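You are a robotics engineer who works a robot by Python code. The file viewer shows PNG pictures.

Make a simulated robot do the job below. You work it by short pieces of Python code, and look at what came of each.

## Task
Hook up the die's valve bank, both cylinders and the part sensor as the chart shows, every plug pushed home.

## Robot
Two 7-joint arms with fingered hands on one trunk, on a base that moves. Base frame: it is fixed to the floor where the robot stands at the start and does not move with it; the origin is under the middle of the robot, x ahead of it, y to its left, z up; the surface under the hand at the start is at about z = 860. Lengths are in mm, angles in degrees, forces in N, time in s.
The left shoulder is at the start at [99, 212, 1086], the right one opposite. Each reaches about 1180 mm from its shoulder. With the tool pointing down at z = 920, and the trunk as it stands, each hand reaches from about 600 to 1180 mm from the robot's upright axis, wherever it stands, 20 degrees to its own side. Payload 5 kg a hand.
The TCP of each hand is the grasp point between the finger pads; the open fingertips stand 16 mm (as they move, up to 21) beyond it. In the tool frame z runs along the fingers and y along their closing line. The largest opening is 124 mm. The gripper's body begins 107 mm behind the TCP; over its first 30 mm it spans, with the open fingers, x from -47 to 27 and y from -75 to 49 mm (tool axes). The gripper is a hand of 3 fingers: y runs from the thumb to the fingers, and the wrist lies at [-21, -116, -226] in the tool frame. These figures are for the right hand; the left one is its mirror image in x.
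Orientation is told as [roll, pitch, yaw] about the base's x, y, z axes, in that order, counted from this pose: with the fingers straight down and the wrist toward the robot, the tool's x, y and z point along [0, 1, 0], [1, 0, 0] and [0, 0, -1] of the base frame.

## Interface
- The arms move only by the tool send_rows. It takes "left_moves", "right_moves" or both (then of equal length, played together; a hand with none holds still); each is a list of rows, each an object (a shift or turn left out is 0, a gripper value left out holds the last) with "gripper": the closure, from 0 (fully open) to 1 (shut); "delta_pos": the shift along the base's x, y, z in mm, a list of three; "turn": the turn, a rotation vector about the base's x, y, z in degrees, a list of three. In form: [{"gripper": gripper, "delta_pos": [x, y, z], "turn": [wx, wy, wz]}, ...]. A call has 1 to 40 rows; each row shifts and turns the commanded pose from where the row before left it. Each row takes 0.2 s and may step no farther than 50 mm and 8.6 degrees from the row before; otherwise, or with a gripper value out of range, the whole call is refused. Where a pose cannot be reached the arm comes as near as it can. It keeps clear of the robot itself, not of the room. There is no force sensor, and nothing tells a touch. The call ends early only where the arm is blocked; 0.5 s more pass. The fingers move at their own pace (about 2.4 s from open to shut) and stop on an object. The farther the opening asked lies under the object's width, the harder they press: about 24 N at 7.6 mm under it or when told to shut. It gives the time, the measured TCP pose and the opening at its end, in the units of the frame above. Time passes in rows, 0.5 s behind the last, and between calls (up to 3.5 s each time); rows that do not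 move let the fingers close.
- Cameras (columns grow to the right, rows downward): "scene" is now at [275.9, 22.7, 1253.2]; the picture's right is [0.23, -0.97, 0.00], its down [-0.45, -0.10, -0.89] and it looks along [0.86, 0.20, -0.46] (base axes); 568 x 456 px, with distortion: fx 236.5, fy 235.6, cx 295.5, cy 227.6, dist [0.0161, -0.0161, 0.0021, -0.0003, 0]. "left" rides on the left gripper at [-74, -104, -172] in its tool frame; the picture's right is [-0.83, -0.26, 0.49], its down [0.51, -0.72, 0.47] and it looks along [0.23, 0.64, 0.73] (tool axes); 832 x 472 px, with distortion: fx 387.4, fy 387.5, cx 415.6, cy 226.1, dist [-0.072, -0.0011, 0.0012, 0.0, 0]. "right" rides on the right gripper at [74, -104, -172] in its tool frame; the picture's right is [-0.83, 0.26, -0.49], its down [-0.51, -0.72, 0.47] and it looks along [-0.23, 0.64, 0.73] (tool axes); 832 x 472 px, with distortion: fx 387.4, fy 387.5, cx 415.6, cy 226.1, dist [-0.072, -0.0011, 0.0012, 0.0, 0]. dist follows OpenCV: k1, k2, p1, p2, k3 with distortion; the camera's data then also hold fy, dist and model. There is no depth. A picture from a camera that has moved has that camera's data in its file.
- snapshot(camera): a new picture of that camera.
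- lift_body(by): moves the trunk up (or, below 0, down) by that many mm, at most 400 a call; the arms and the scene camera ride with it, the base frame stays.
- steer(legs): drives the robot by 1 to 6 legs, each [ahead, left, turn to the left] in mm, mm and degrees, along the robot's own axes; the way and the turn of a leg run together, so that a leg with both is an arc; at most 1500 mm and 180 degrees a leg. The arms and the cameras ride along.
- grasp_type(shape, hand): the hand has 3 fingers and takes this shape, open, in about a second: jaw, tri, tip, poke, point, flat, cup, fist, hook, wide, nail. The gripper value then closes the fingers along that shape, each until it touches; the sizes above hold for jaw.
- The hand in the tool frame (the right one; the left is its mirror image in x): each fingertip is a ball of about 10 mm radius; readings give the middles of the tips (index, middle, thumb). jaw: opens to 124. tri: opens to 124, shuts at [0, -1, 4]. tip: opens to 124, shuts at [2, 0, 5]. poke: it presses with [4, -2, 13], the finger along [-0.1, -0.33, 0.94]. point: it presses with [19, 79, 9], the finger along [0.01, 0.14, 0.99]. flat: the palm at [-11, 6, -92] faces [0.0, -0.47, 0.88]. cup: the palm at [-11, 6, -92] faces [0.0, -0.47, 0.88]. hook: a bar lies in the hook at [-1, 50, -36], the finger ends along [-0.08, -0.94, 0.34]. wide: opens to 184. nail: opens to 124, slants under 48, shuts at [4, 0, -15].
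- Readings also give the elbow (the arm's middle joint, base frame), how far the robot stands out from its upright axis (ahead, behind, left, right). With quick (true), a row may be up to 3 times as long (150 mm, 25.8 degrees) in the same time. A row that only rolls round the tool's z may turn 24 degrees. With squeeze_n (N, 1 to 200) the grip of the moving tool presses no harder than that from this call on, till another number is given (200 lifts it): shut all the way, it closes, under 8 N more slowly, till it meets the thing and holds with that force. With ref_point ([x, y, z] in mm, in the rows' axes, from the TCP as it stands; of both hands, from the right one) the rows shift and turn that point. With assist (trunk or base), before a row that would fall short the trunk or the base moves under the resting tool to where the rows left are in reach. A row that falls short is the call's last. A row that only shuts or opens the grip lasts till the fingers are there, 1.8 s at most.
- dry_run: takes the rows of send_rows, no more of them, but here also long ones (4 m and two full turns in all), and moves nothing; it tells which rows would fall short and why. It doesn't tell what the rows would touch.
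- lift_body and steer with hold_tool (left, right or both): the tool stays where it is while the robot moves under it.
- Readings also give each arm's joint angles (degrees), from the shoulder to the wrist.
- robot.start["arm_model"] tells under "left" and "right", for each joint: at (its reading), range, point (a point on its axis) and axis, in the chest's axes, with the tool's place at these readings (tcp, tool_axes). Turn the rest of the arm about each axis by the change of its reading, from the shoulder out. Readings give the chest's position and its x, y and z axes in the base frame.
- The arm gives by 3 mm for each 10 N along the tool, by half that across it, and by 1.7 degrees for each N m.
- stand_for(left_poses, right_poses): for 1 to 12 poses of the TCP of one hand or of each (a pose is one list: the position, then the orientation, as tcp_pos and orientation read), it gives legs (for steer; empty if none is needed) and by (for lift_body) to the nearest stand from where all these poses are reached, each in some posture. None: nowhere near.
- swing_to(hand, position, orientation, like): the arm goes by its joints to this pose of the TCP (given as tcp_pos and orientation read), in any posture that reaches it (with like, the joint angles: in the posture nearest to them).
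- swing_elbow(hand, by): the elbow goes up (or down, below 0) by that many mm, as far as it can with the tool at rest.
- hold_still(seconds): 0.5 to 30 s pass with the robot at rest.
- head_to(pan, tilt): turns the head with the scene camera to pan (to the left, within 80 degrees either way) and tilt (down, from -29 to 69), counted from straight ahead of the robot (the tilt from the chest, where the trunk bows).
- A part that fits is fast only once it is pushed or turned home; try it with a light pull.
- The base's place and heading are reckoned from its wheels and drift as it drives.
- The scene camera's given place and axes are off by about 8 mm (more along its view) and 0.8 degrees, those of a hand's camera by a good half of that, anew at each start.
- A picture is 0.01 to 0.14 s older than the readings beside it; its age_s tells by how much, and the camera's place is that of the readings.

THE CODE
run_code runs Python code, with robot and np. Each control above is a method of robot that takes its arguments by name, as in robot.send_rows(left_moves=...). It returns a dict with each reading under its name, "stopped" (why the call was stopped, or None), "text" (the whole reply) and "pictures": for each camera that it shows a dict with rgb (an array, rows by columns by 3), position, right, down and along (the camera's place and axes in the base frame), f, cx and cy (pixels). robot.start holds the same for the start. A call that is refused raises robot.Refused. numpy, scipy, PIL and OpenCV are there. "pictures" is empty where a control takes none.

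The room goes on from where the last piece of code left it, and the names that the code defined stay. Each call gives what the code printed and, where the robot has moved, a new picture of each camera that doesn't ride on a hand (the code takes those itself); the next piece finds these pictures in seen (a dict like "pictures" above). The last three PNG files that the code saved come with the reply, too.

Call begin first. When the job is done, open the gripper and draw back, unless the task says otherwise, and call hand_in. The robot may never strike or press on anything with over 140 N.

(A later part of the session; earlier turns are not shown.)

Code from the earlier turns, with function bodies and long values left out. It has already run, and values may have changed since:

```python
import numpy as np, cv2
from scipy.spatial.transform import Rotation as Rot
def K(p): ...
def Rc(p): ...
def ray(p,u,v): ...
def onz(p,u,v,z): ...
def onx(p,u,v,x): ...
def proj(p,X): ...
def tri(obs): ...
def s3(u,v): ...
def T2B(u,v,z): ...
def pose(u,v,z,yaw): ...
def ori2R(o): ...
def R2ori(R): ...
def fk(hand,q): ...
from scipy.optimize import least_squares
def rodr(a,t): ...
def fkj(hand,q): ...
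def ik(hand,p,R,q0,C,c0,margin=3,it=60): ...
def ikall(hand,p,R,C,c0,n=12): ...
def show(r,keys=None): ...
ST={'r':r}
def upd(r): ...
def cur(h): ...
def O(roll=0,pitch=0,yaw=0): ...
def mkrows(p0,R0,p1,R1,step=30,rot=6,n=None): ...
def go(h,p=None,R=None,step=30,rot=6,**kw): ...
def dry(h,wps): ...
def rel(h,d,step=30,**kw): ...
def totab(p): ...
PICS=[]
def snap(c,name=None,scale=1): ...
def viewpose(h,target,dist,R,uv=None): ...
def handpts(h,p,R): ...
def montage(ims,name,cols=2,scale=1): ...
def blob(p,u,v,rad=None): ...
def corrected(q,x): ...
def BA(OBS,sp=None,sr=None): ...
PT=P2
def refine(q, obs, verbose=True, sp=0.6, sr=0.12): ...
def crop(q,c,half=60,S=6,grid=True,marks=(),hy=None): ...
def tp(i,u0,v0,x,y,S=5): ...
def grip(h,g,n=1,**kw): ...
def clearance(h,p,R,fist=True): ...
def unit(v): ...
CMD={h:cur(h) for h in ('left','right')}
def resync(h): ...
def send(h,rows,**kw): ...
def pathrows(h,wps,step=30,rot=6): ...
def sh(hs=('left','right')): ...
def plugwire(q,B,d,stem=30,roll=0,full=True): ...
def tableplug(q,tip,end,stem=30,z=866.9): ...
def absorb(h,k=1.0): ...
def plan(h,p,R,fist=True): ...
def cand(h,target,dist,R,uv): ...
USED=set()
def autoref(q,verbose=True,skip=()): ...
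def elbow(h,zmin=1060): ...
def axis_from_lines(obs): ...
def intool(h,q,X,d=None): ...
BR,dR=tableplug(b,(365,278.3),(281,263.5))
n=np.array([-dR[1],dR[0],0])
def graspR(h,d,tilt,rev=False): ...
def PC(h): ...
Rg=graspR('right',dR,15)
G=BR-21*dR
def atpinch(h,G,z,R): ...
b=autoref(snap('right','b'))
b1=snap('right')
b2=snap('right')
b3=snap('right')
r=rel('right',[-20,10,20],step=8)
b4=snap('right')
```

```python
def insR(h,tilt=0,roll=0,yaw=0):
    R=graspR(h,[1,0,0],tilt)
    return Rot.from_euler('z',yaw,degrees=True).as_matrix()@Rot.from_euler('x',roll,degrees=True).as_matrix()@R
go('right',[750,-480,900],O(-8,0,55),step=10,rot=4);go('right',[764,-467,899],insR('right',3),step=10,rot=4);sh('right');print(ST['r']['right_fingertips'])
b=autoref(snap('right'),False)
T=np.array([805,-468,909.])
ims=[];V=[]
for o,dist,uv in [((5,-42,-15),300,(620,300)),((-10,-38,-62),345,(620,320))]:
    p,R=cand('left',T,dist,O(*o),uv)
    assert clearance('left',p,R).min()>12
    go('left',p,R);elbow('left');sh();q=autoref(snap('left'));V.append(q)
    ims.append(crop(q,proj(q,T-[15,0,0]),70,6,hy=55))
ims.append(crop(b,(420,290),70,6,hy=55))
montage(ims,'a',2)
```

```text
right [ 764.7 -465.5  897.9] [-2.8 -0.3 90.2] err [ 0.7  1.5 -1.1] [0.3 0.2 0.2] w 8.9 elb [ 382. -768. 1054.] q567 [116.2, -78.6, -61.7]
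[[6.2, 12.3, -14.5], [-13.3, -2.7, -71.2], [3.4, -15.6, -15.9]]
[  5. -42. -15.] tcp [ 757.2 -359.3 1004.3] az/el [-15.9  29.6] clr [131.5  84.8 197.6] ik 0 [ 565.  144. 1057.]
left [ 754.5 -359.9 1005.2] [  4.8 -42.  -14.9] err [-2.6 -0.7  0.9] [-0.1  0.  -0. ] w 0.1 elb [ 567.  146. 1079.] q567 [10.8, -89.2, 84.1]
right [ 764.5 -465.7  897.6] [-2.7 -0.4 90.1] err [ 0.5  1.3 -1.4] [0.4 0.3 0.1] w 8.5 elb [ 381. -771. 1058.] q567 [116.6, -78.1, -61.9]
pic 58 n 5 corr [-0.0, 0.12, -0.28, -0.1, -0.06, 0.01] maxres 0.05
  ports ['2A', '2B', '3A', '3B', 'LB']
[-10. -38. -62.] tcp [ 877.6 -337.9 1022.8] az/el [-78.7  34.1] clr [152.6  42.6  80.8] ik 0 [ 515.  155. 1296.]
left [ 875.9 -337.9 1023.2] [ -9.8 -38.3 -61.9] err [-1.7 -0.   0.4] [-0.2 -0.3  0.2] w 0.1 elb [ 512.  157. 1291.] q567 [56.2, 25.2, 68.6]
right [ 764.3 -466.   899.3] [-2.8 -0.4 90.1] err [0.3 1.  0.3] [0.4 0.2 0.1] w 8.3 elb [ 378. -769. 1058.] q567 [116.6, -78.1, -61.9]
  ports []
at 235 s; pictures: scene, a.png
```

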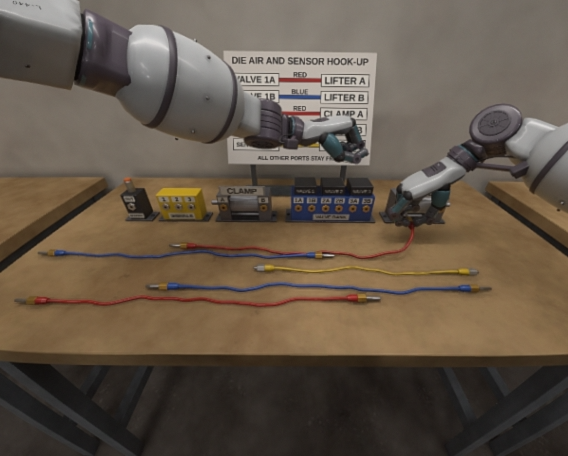

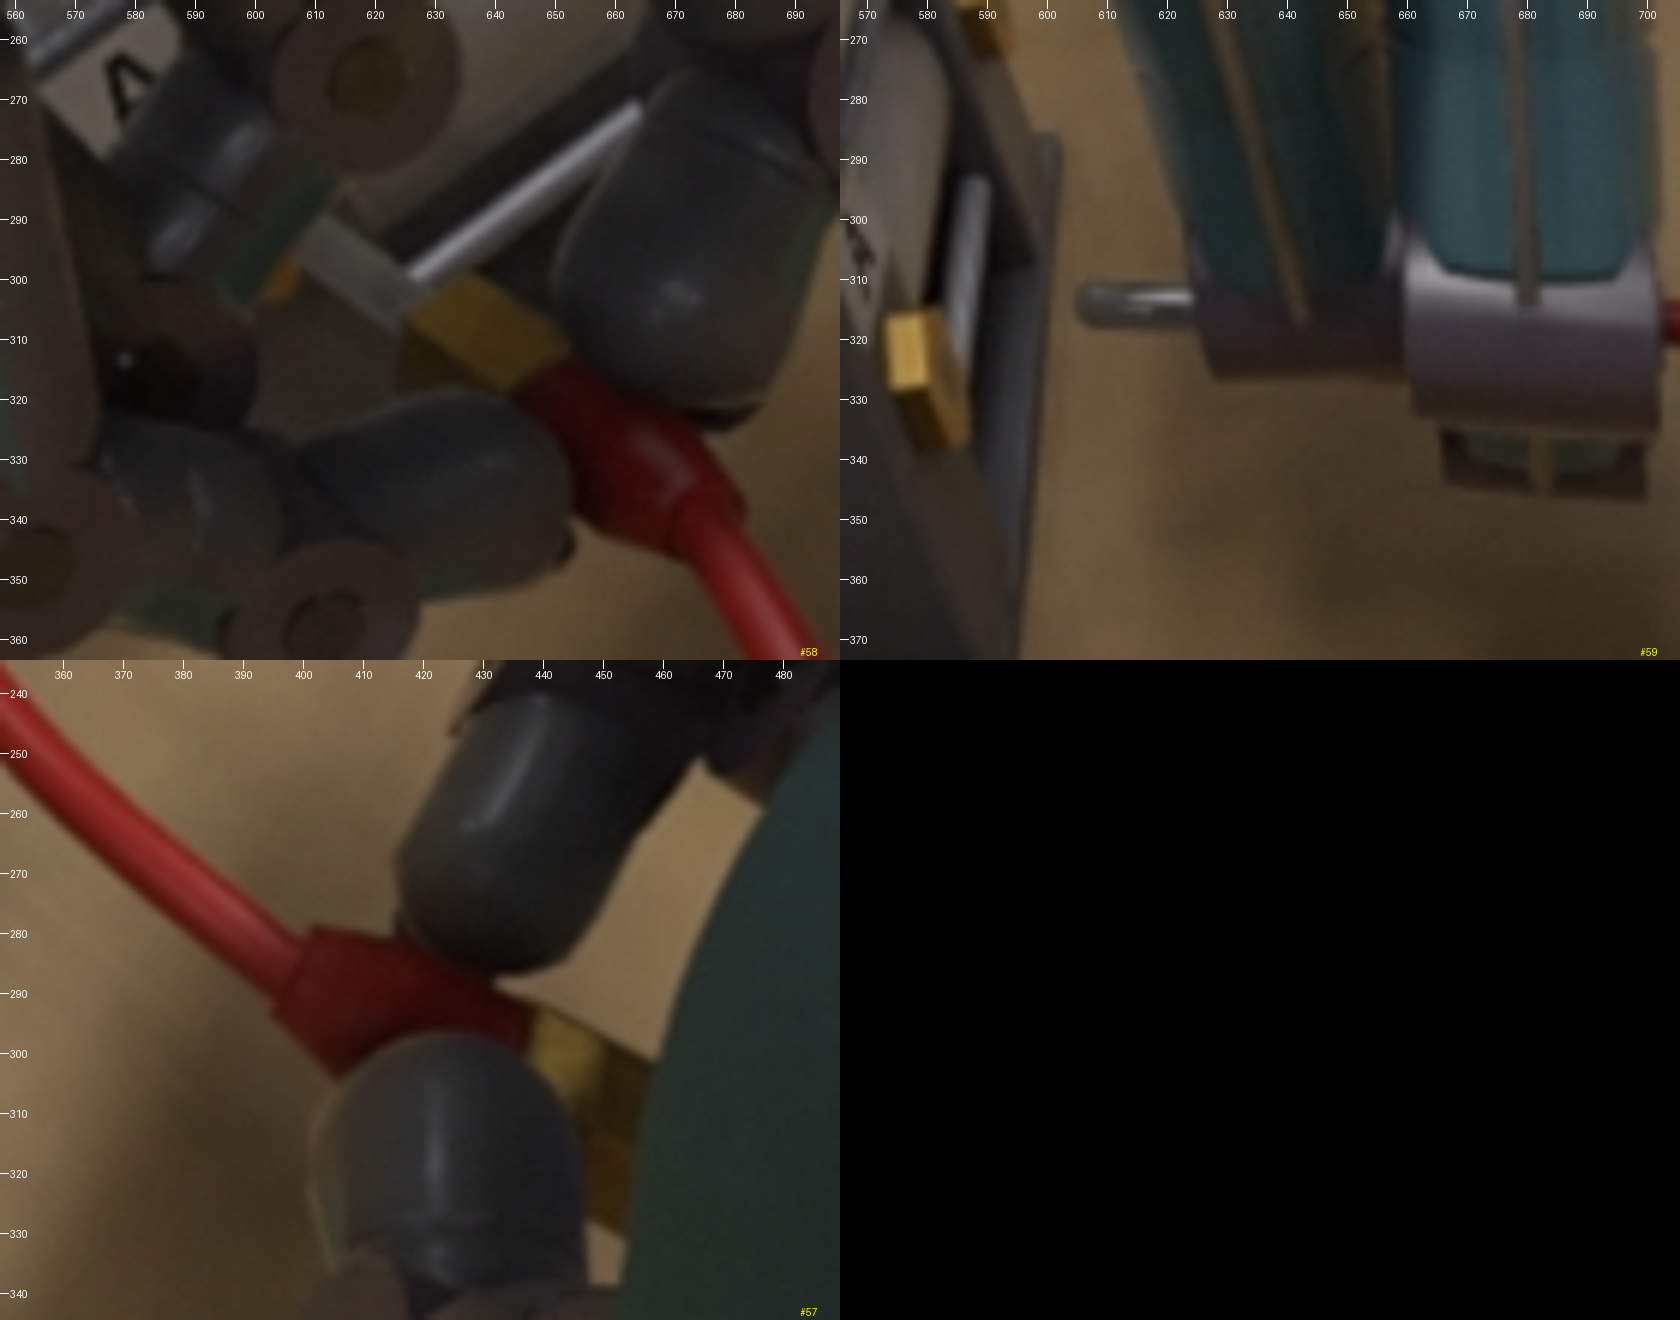

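```python
TILES=[]
def panel(items,name='a',cols=2,half=70,hy=55,S=6,gain=None):
    # items: (q, centre(3d or 2d), marks)
    global TILES
    TILES=[];ims=[]
    for k,it in enumerate(items):
        q,c=it[0],np.array(it[1],float);m=it[2] if len(it)>2 else ()
        if len(c)==3:c=proj(q,c)
        u0,v0=int(round(c[0]))-half,int(round(c[1]))-hy
        q2=dict(q);sub=q['rgb'][max(v0,0):v0+2*hy,max(u0,0):u0+2*half]
        g=gain or min(2.5,200/max(60,np.percentile(sub.max(2),97)))
        q2['rgb']=np.clip(q['rgb'].astype(float)*g,0,255).astype(np.uint8)
        ims.append(crop(q2,c,half,S,hy=hy,marks=m));TILES.append((q,u0,v0,S,(k%cols)*2*half*S,(k//cols)*2*hy*S,2*half*S,2*hy*S))
    montage(ims,name,cols)
def M(x,y):
    for q,u0,v0,S,ox,oy,w,h in TILES:
        if ox<=x<ox+w and oy<=y<oy+h: return q,u0+(x-ox)/S-.5,v0+(y-oy)/S-.5
AX=unit([1,-.0053,0]);LAT=np.array([.0053,1,0.])
def hexv(n,k,back=0): a=np.radians(60*k);return PT[n]+AX*back+10.5*(np.cos(a)*np.array([0,0,1])+np.sin(a)*LAT)
def portwire(q,n):
    m=[proj(q,[hexv(n,k) for k in range(7)]),proj(q,[PT[n]+3.5*(np.cos(a)*LAT+np.sin(a)*np.array([0,0,1])) for a in np.linspace(0,2*np.pi,17)])]
    return m
def fitplug(cons,B0,d0,stem=30,h=None):
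    # cons: (kind,(q,u,v)[,weight]); kind: 'ax' on axis, or a number s (point of the axis), or ('e',r) silhouette edge of radius r
    def f(x):
        B=x[:3];d=unit(np.array(d0)+[0,x[3],x[4]]);res=[]
        for c in cons:
            k,(q,u,v)=c[:2];w=c[2] if len(c)>2 else 1
            o,r_=ray(q,u,v)
            if k=='ax' or isinstance(k,tuple):
                e=(B-o)@unit(np.cross(d,r_));res.append(w*(e if k=='ax' else abs(e)-k[1]))
            else:
                X=B+d*k-o;e=X-(X@r_)*r_;nn=unit(np.cross(d,r_));res+= [w*(e@nn),.4*w*(e@np.cross(nn,r_))]
        return np.r_[res,(x[:3]-B0)*.01,x[3:]*.1]
    s=least_squares(f,np.r_[B0,0,0]);B=s.x[:3];d=unit(np.array(d0)+[0,s.x[3],s.x[4]])
    print('res',np.round(s.fun[:-5],1).tolist())
    return B,d
def report(n,B,d,stem=30):
    T=B+d*stem-PT[n]
    print('tip-port: ax %.1f lat %.2f up %.2f | yaw %.1f pitch %.1f'%(T@AX,T@LAT,T[2],np.degrees(np.arctan2(d@LAT,d@AX)),np.degrees(np.arcsin(d[2]))))
panel([(PICS[58],T-[15,0,0]),(PICS[59],T-[15,0,0]),(PICS[57],(420,290))])
refine(PICS[59],[(hexv('LA',0),)+M(922,315)[1:],(hexv('LA',1),)+M(928,387)[1:],(hexv('LA',2),)+M(950,450)[1:]],sp=.6)
cons=[('ax',M(308,231)),(-36,M(703,510)),(27,M(1098,306)),('ax',M(1185,307)),('ax',M(1668,322),.5),(-36,M(292,963),.5)]
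B,d=fitplug(cons,np.array([783,-468,910.]),[1,0,0]);report('LA',B,d);print(intool('right',PICS[59],B,d))
panel([(q,c,plugwire(q,B,d)+portwire(q,'LA')) for q,c in((PICS[58],T-[15,0,0]),(PICS[59],T-[15,0,0]),(PICS[57],(420,290)))])
```

```text
pic 59 n 3 corr [0.29, -0.32, -0.54, -0.0, 0.12, -0.13] maxres 0.47
res [-0.0, 0.0, 0.4, -0.1, -0.5, 0.1, -0.2, 0.1, 0.2]
tip-port: ax -18.0 lat -0.65 up 8.35 | yaw -0.0 pitch 12.4
(array([-17.4,  -2.3, -11.4]), array([-1. , -0. , -0.2]))
at 235 s; pictures: a.png
```

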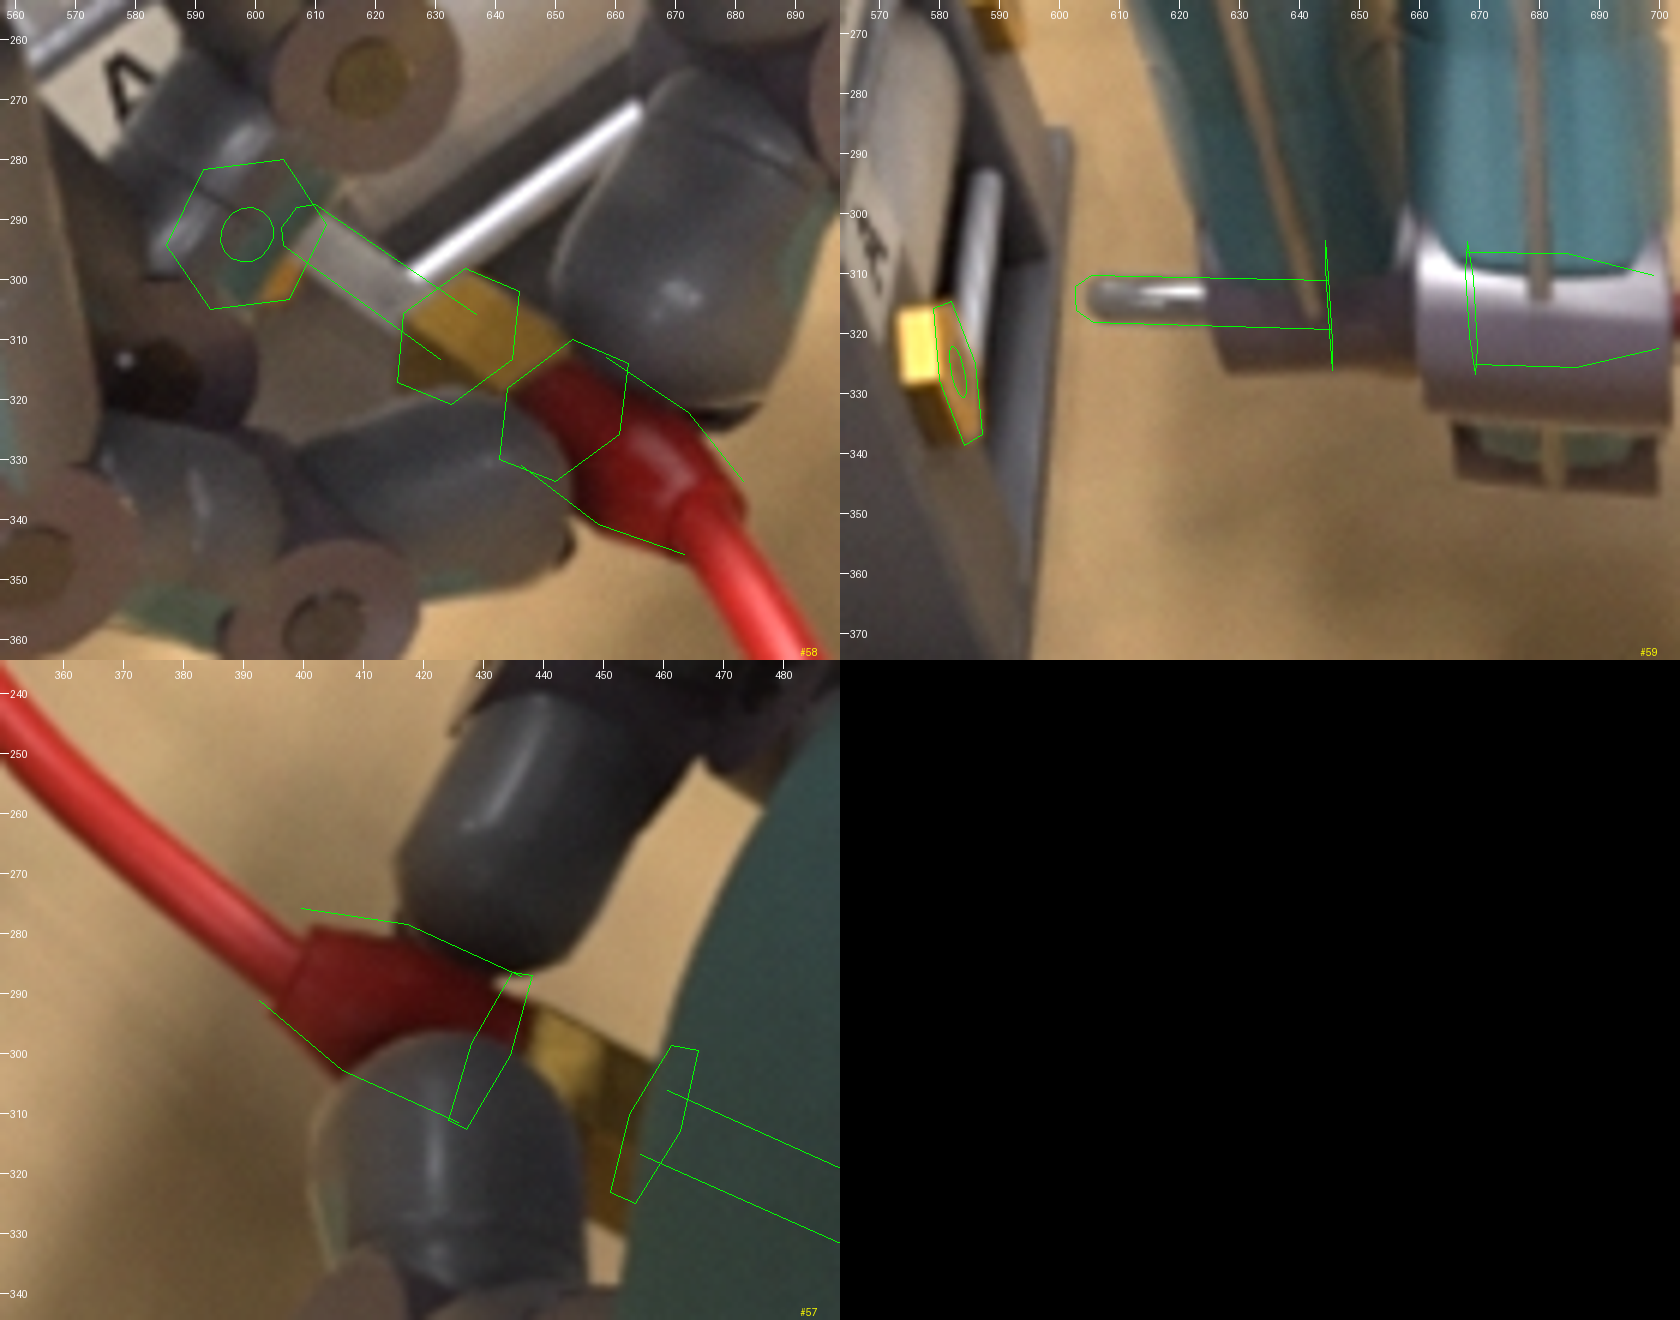

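```python
PV=np.array([3.8,-2,-9.])
def rot_about(h,R1,pt_tool,d=(0,0,0),rot=3,step=5):
    p,R=CMD[h];X=p+R@pt_tool
    w=Rot.from_matrix(R1@R.T).as_rotvec(degrees=True);n=max(1,int(np.ceil(np.linalg.norm(w)/rot)),int(np.ceil(np.linalg.norm(d)/step)))
    wps=[]
    for k in range(1,n+1):
        Rk=Rot.from_rotvec(w*k/n,degrees=True).as_matrix()@R;wps.append((X+np.array(d)*k/n-Rk@pt_tool,Rk))
    return send(h,pathrows(h,wps,50,8.5))
L=[]
rot_about('right',insR('right',18),PV);sh('right')
L.append(autoref(snap('left'),False));L.append(autoref(snap('right'),False))
upd(robot.hold_still(seconds=6));sh('right')
L.append(autoref(snap('left'),False));L.append(autoref(snap('right'),False))
panel([(q,T-[15,0,0] if q['cam']=='left' else (420,290),plugwire(q,B,d)+portwire(q,'LA')) for q in L])
```

```text
right [ 767.8 -467.2  901.4] [-18.1   0.   90.2] err [ 1.6 -0.2  1. ] [ 0.  -0.1  0.2] w 8.3 elb [ 337. -798. 1053.] q567 [109.9, -65.6, -65.6]
right [ 767.5 -467.2  901.3] [-17.9  -0.2  90.1] err [ 1.4 -0.2  0.9] [0.2 0.1 0.1] w 8.3 elb [ 337. -798. 1053.] q567 [110.0, -65.6, -65.4]
at 243 s; pictures: scene, a.png
```

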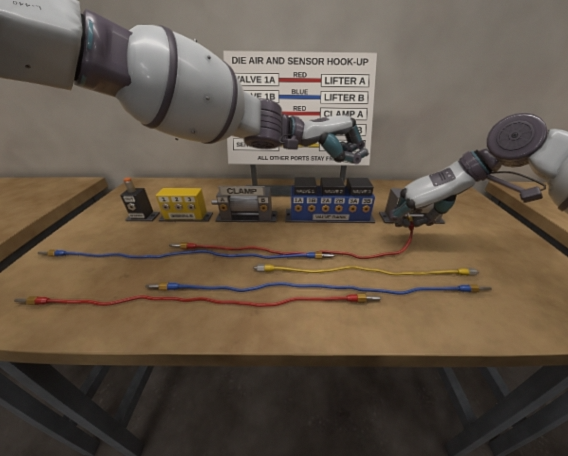

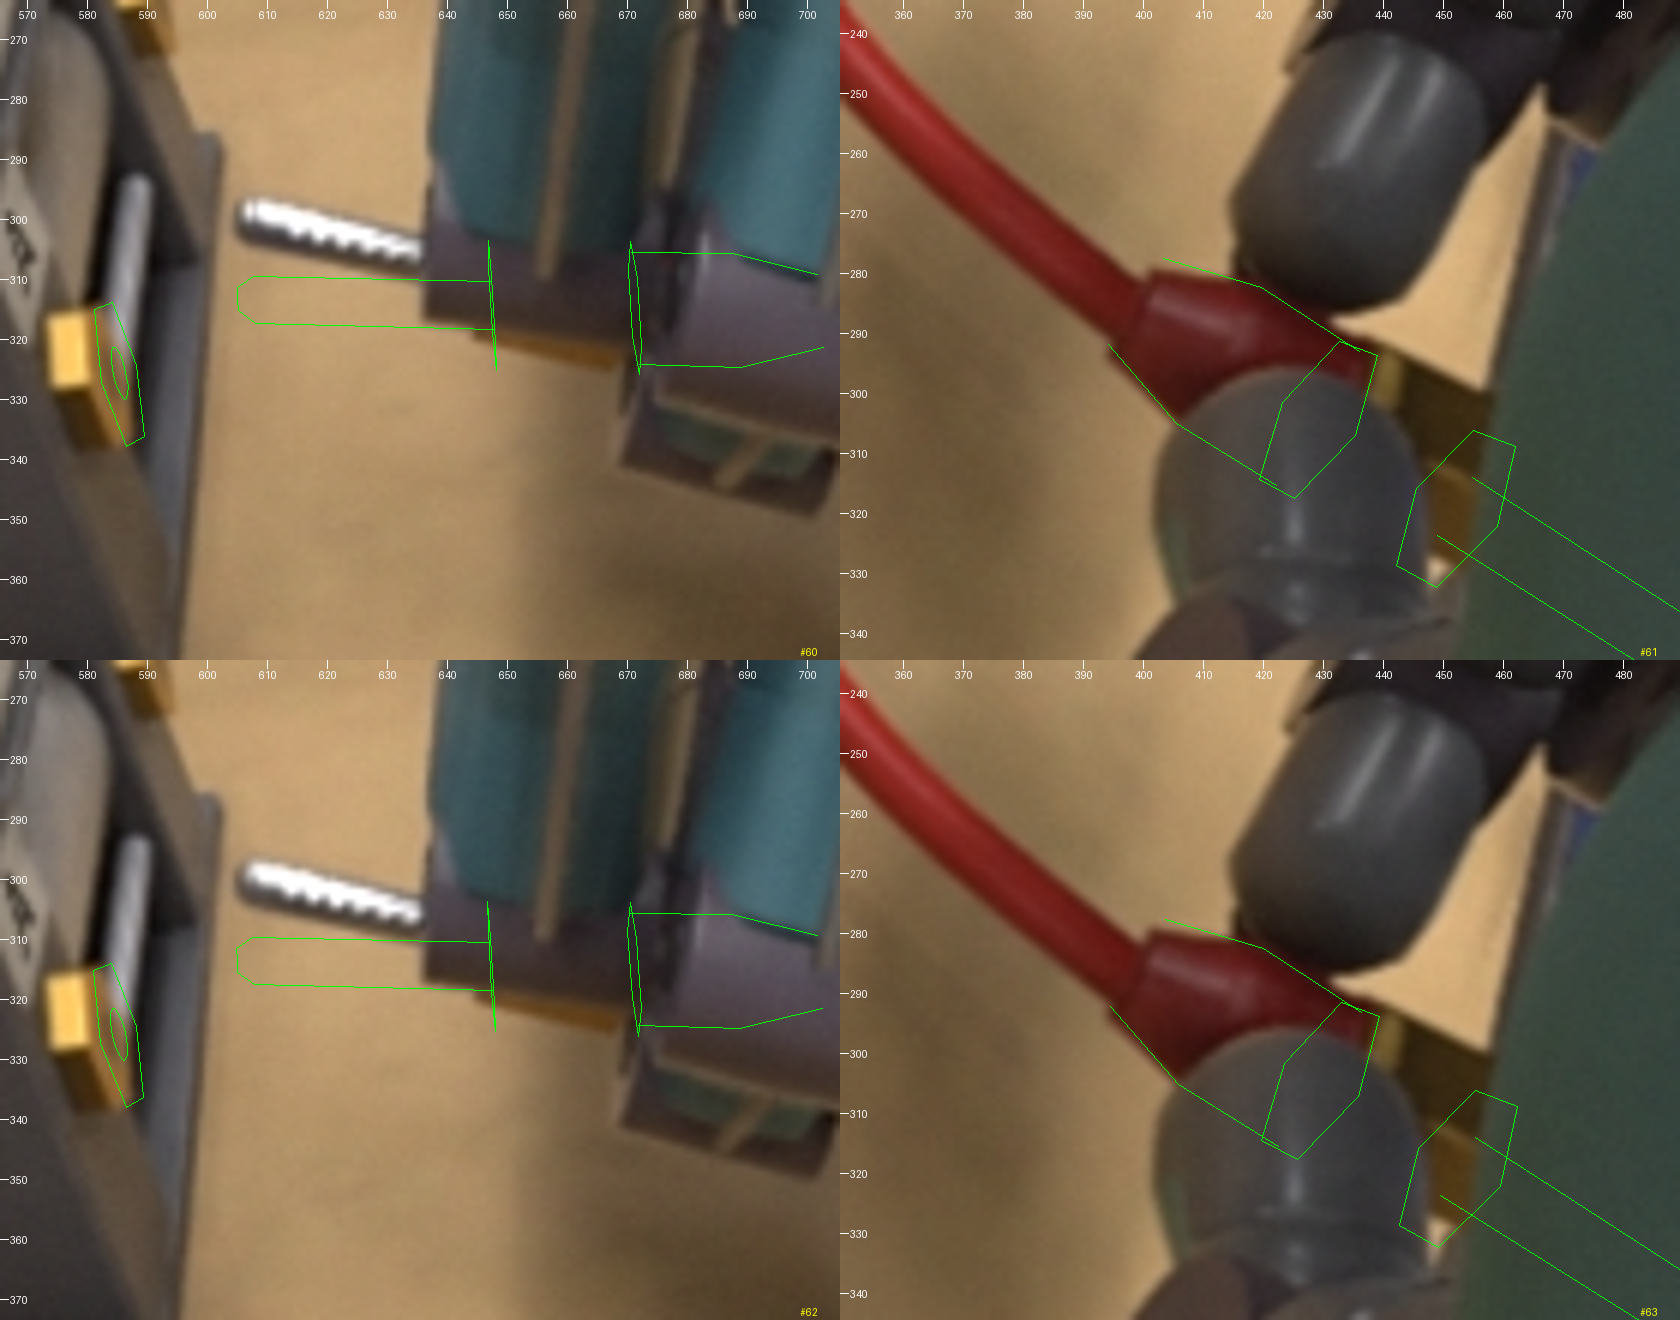

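```python
rot_about('right',insR('right',-9),PV,d=[3,0,1]);sh('right')
b=autoref(snap('right'),False)
a1=autoref(snap('left'))
T=np.array([805,-468,909.])
for o,dist,uv in [((5,-42,-3),300,(620,300)),((10,-42,-8),300,(620,300)),((15,-42,-15),300,(620,300)),((5,-42,-15),300,(540,320)),((-5,-45,-60),345,(620,330))]:
    p,R=cand('left',T,dist,O(*o),uv)
panel([(q,T-[15,0,0] if q['cam']=='left' else (420,290),plugwire(q,B,d)+portwire(q,'LA')) for q in (a1,b)])
```

```text
right [ 765.1 -467.   898.8] [ 9.3  0.1 90. ] err [ 0.   0.  -0.5] [-0.1  0.3 -0. ] w 8.3 elb [ 413. -743. 1055.] q567 [120.8, -88.4, -58.6]
  ports []
[  5. -42.  -3.] tcp [ 735.6 -371.6 1004.3] az/el [-3.9 29.6] clr [131.5 102.6 217.2] ik 0 [ 575.   79. 1079.]
[ 10. -42.  -8.] tcp [ 737.7 -376.  1010. ] az/el [-3.5 29.5] clr [136.9 104.  217.7] ik 0 [ 575.   76. 1098.]
[ 15. -42. -15.] tcp [ 742.2 -378.4 1014.9] az/el [-5.1 29. ] clr [141.3 103.4 216. ] ik 0 [ 574.   84. 1110.]
[  5. -42. -15.] tcp [ 740.9 -409.4  991.1] az/el [-4.6 26.8] clr [118.3  91.7 207.2] ik 0 [ 573.   91. 1051.]
[ -5. -45. -60.] tcp [ 849.8 -328.1 1025.3] az/el [-69.6  29.3] clr [150.3  40.3 113.6] ik 0 [ 513.  251. 1199.]
at 245 s; pictures: scene, a.png
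```

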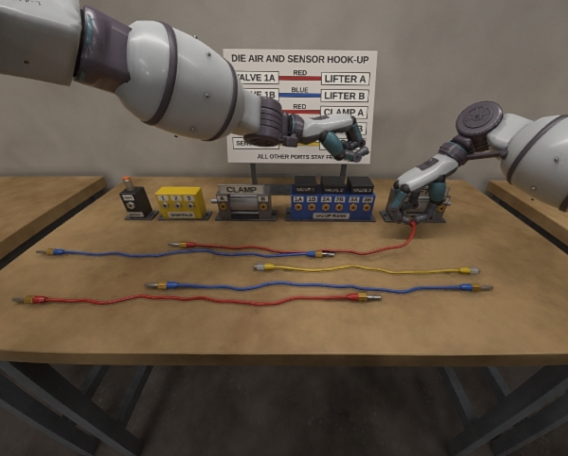

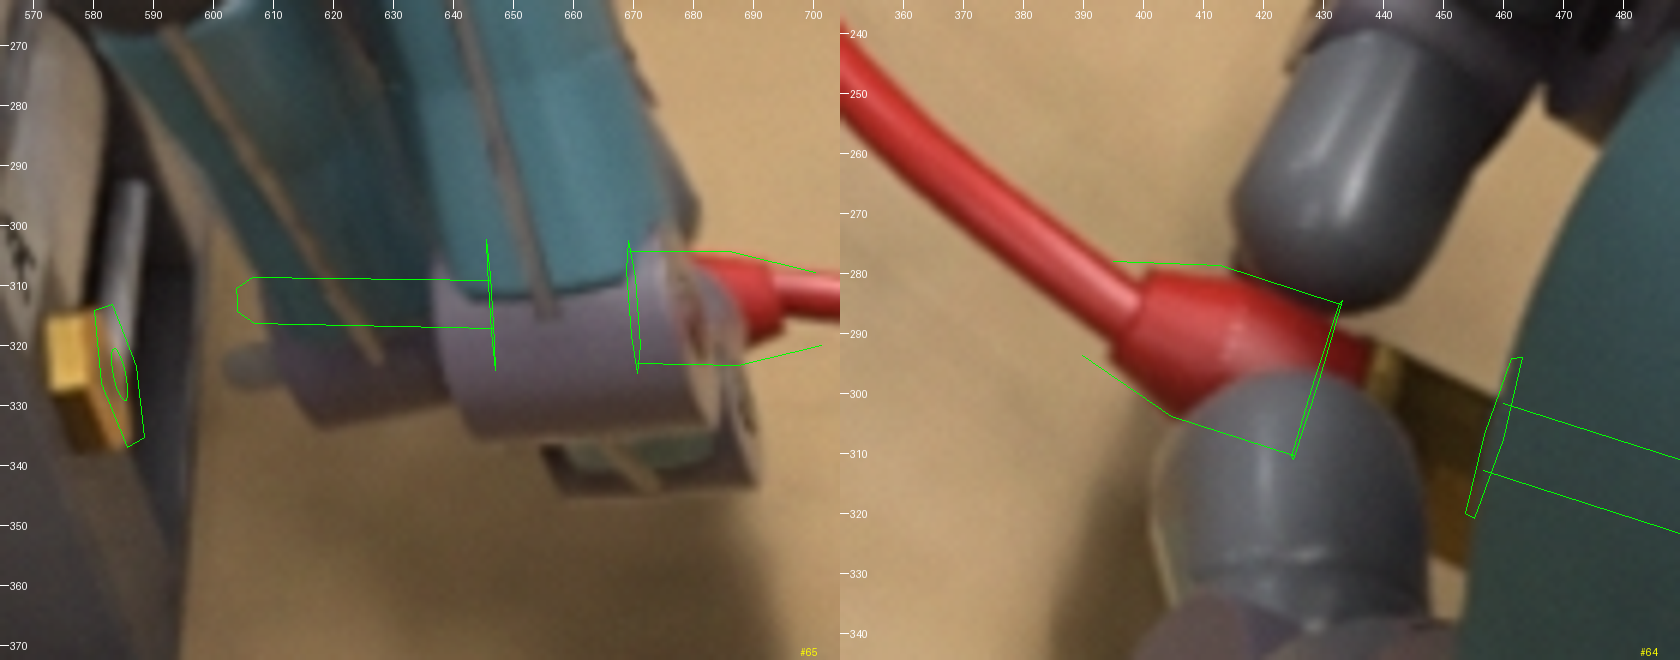

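```python
p,R=cand('left',T,290,O(12,-44,-11),(620,300))
go('left',[800,-330,1030],O(0,-42,-40));go('left',p,R);elbow('left');sh()
a2=autoref(snap('left'))
Bt,dt=intool('right',PICS[59],B,d)
def predicted(h,Bt,dt):
    p,R=cur(h);return p+R@Bt,R@dt
B,d=predicted('right',Bt,dt);report('LA',B,d)
panel([(q,T-[15,0,0],plugwire(q,B,d)+portwire(q,'LA')) for q in (a1,a2)]+[(q,T-[15,0,0]) for q in (a1,a2)])
```

```text
[ 12. -44. -11.] tcp [ 745.3 -376.7 1004.6] az/el [-4.4 27.4] clr [129.8  95.3 209.4] ik 0 [ 575.   81. 1077.]
left [ 744.1 -376.  1003.8] [ 11.7 -44.1 -10.9] err [-1.2  0.7 -0.8] [-0.2 -0.1 -0.1] w 0.1 elb [ 575.   78. 1057.] q567 [4.4, -102.6, 79.4]
right [ 765.2 -467.1  899. ] [ 9.2  0.  90. ] err [ 0.1 -0.1 -0.3] [ 0.   0.2 -0. ] w 8.3 elb [ 413. -741. 1061.] q567 [120.6, -87.9, -59.1]
pic 66 n 6 corr [0.58, -0.28, -0.1, -0.03, 0.01, -0.04] maxres 0.04
  ports ['1B', '2A', '2B', '3A', '3B', 'LB']
tip-port: ax -14.3 lat -1.67 up -1.93 | yaw -0.0 pitch 0.4
at 248 s; pictures: scene, a.png
```

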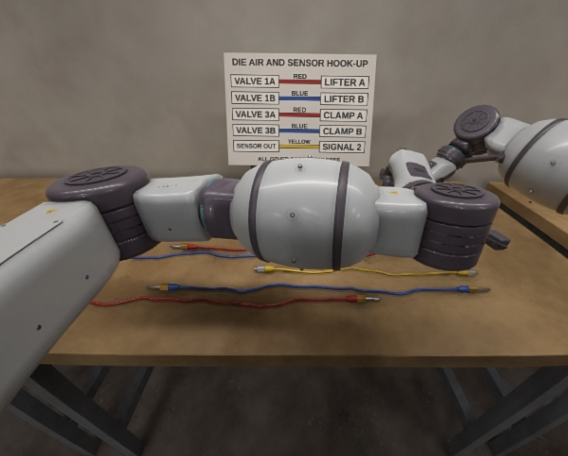

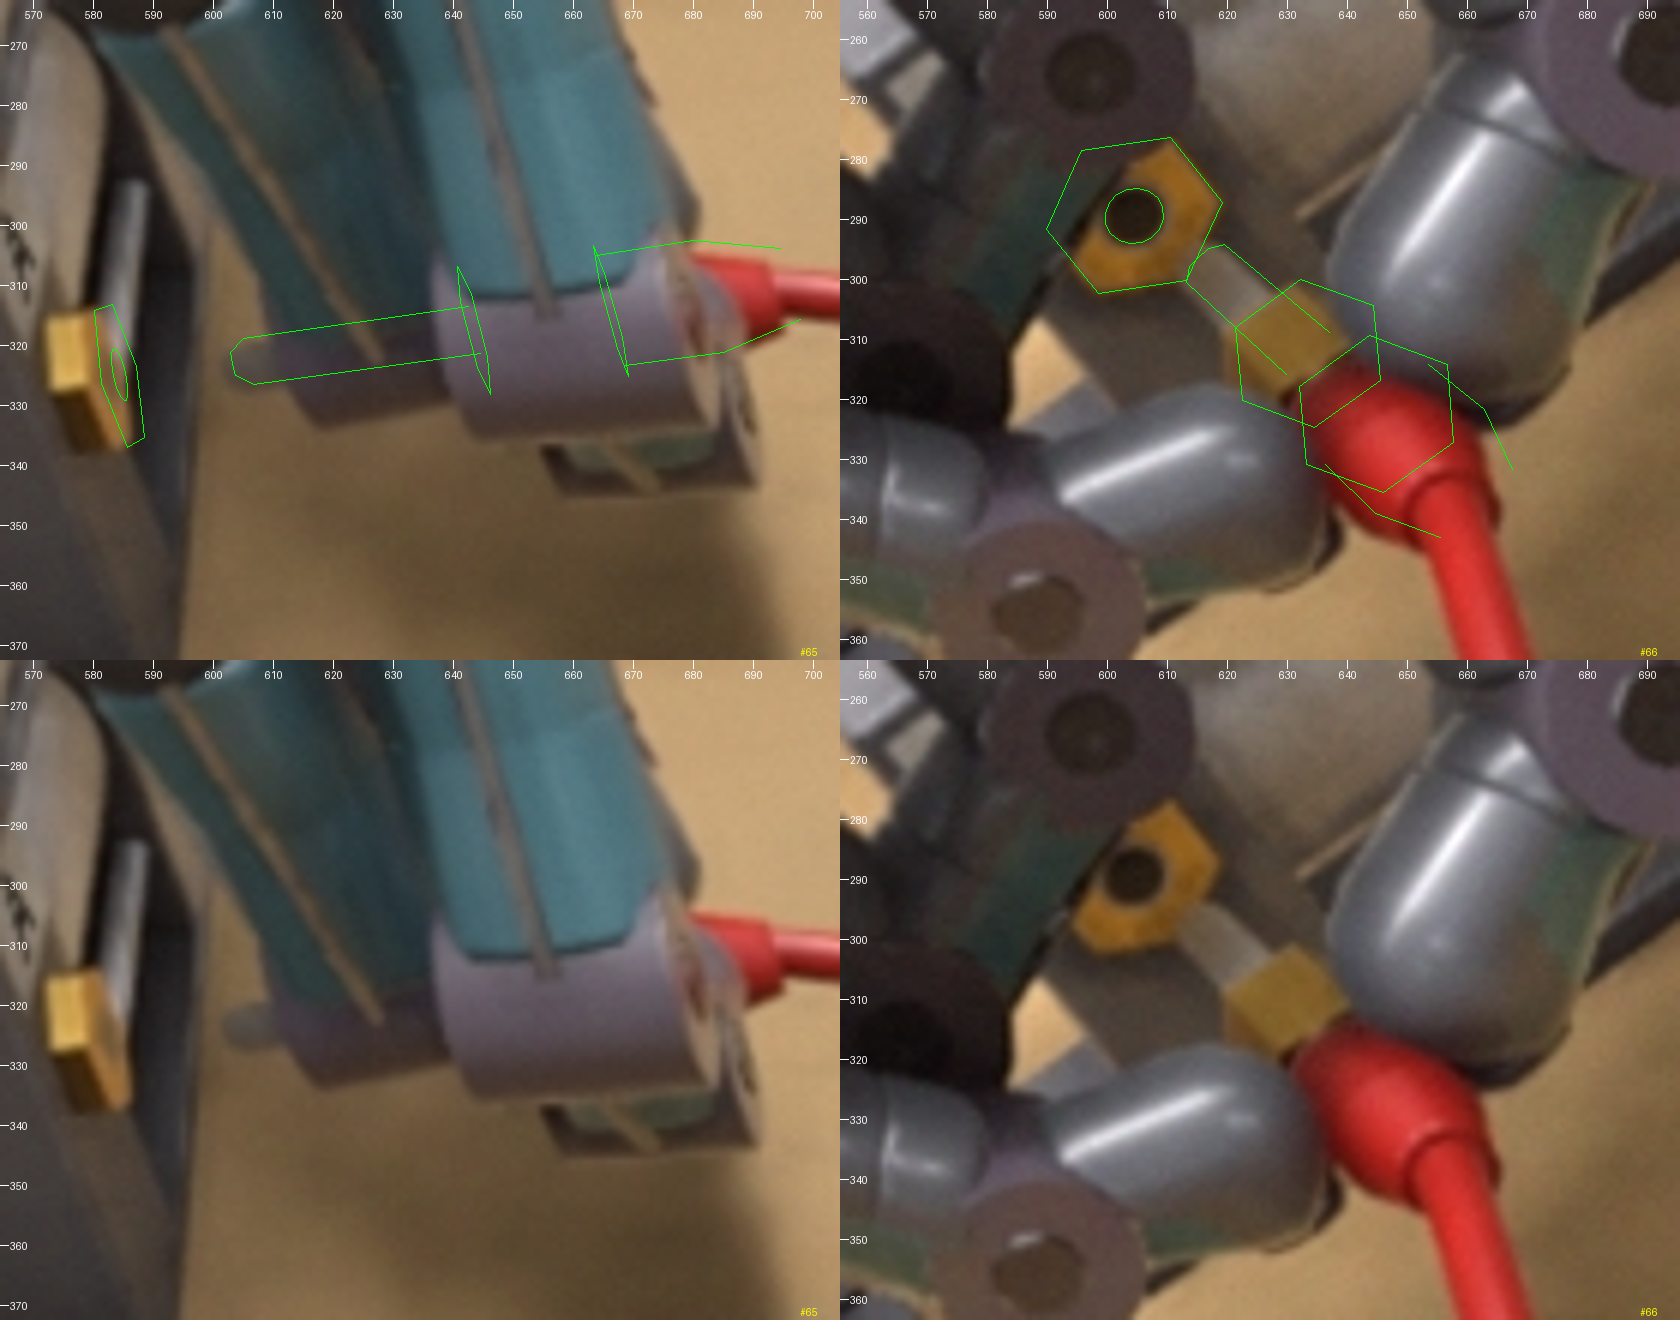

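```python
refine(a1,[(hexv('LA',0),)+M(80,974)[1:],(hexv('LA',1),)+M(85,1048)[1:],(hexv('LA',2),)+M(108,1112)[1:]])
cons=[(27,M(243,1027)),(-36,M(781,960)),(27,M(1207,928)),('ax',M(1243,963)),(-36,M(1455,1174))]
B,d=fitplug(cons,B,[1,0,0]);report('LA',B,d);Bt,dt=intool('right',a2,B,d);print(Bt,dt*100)
panel([(q,T-[15,0,0],plugwire(q,B,d)+portwire(q,'LA')) for q in (a1,a2)])
```

```text
pic 65 n 3 corr [0.84, -0.26, -0.13, -0.01, 0.18, -0.19] maxres 0.37
res [-0.0, -0.0, -0.1, -0.1, -0.0, 0.1, 0.0, 0.1, 0.2]
tip-port: ax -14.7 lat -1.48 up -2.06 | yaw -1.6 pitch 0.3
[-17.1  -1.2 -11.3] [-98.6  -3.4 -16.5]
at 248 s; pictures: a.png
```

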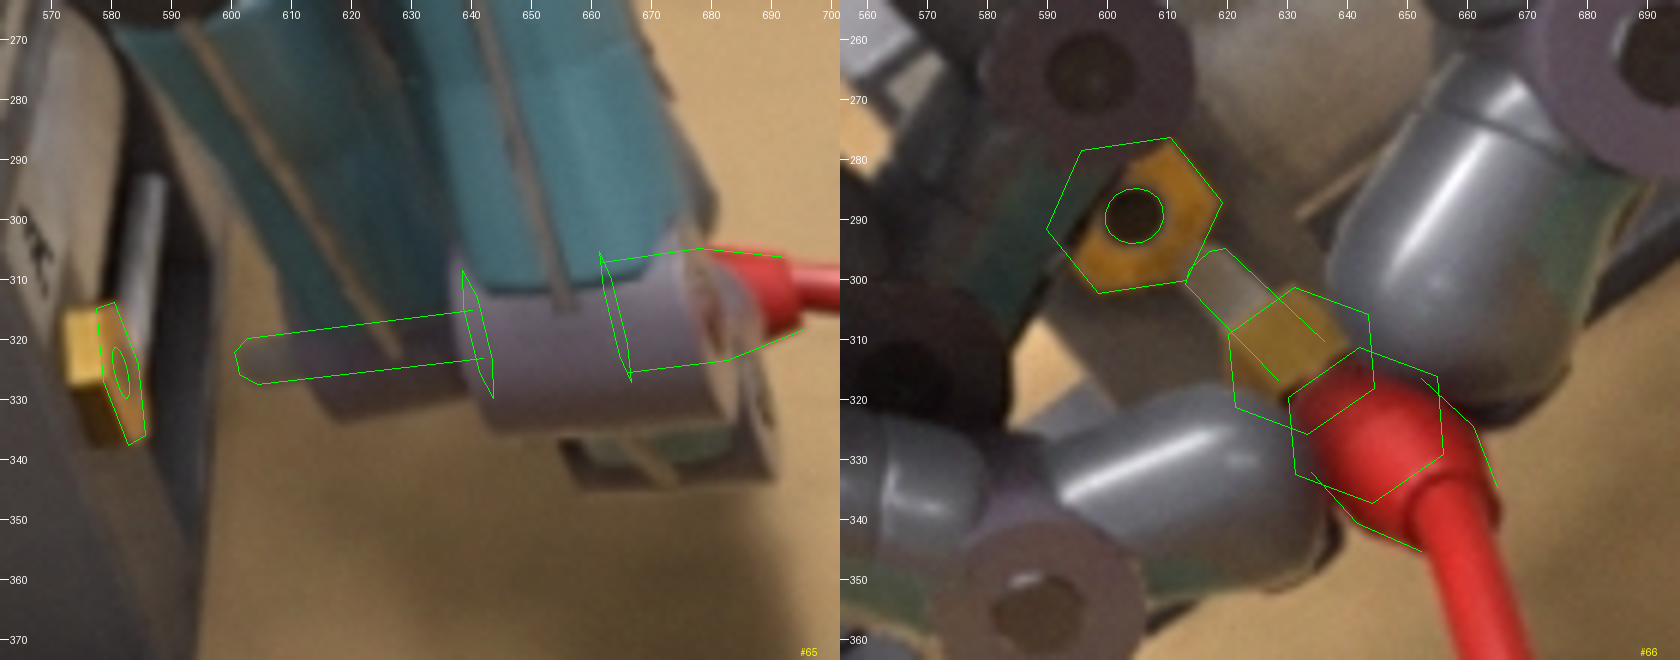

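```python
def align(h,n,B,d,ax,stem=30,rot=True):
    # move so that the measured plug (B,d) lies on the port's axis with its tip at ax
    p,R=cur(h);tip=B+d*stem;tt=R.T@(tip-p)
    w=np.cross(d,AX) if rot else np.zeros(3)
    R1=Rot.from_rotvec(w).as_matrix()@CMD[h][1]
    rot_about(h,R1,tt,d=PT[n]+AX*ax-tip,step=4)
align('right','LA',B,d,-2.5);sh('right')
a=autoref(snap('left'));B,d=predicted('right',Bt,dt);report('LA',B,d)
ideal=lambda n,ax,stem=30:(PT[n]+AX*(ax-stem),AX)
panel([(a,PT['LA']-[20,0,0],plugwire(a,*ideal('LA',-2.5))+portwire(a,'LA')),(a,PT['LA']-[20,0,0])],half=45,hy=40,S=9)
```

```text
right [ 779.7 -466.5  901.6] [ 9.3 -0.1 91.6] err [ 2.5  0.4 -0. ] [ 0.1 -0.  -0. ] w 8.3 elb [ 426. -729. 1062.] q567 [120.6, -89.9, -61.4]
pic 67 n 7 corr [0.52, 0.43, 0.04, -0.11, 0.07, -0.03] maxres 1.21
  ports ['1B', '2A', '2B', '3A', '3B', 'LA', 'LB']
tip-port: ax -0.1 lat 0.53 up 0.46 | yaw -0.0 pitch 0.2
at 250 s; pictures: scene, a.png
```

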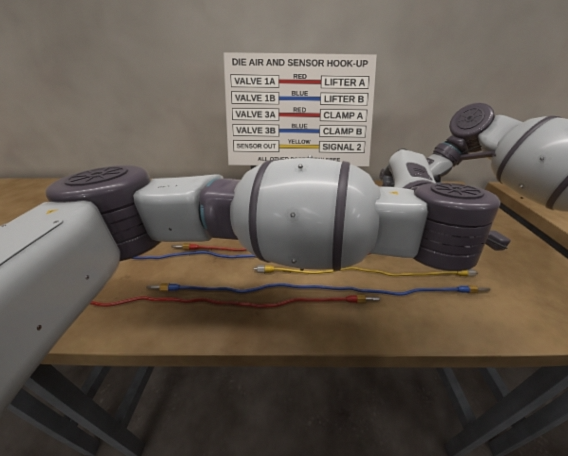

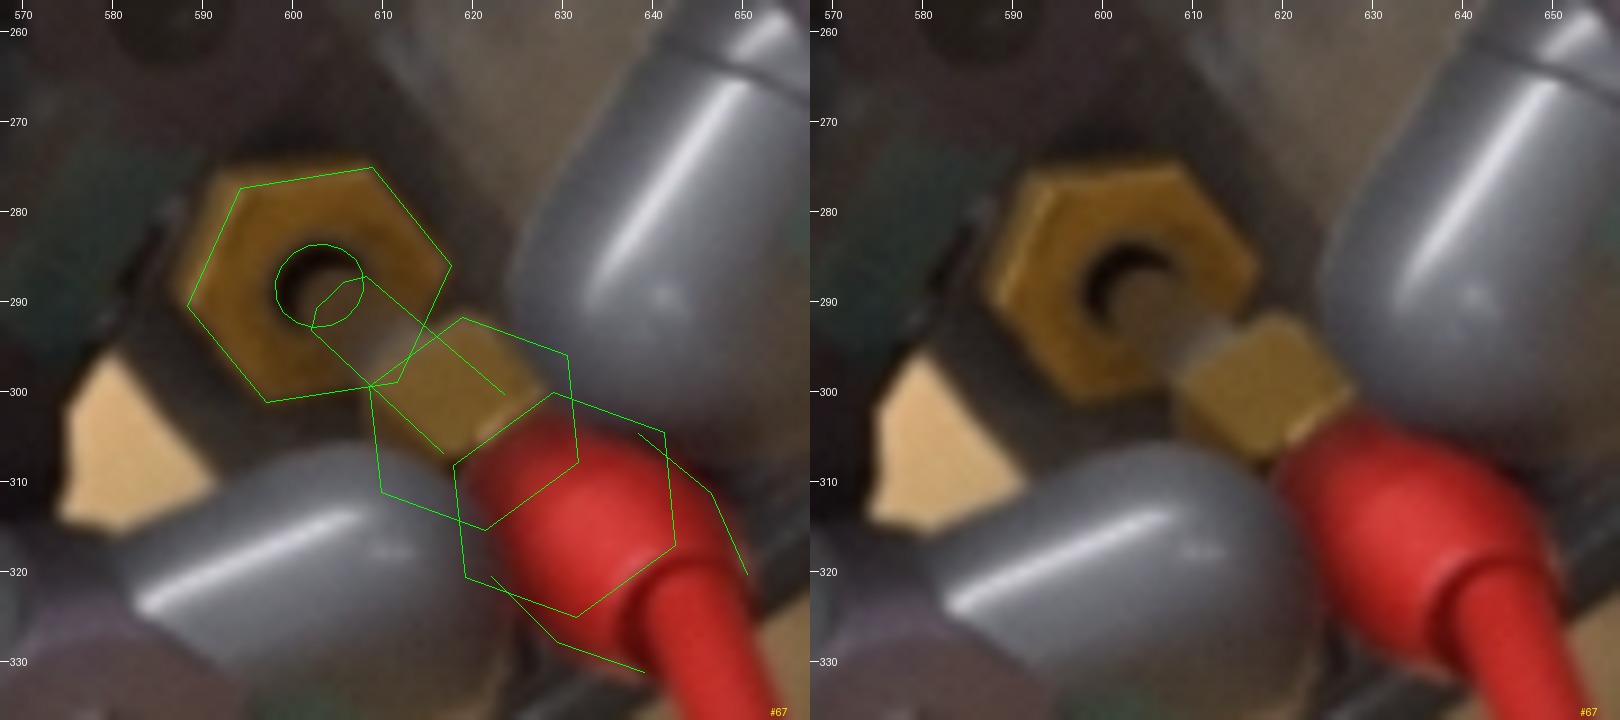

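```python
USED.add('LA')
L=[]
for k,dd in enumerate((7,7)):
    rel('right',AX*dd,step=2);sh('right')
    a=autoref(snap('left'),False);b=refine(snap('right'),[]);B,d=predicted('right',Bt,dt);report('LA',B,d)
    L+=[(a,PT['LA']-[15,0,0],plugwire(a,B,d)+portwire(a,'LA')),(b,(425,295))]
panel(L,half=45,hy=40,S=9)
```

```text
right [ 786.  -466.6  901.8] [ 9.3 -0.1 91.6] err [1.9 0.4 0.2] [ 0.1 -0.  -0. ] w 8.3 elb [ 429. -724. 1061.] q567 [120.4, -90.3, -61.8]
tip-port: ax 6.3 lat 0.50 up 0.66 | yaw -0.0 pitch 0.2
right [ 790.9 -466.3  901.1] [ 9.3 -0.1 91.6] err [-0.2  0.7 -0.5] [ 0.1 -0.  -0. ] w 8.4 elb [ 433. -722. 1060.] q567 [120.2, -90.7, -62.3]
tip-port: ax 11.2 lat 0.81 up -0.04 | yaw -0.0 pitch 0.2
at 252 s; pictures: scene, a.png
```

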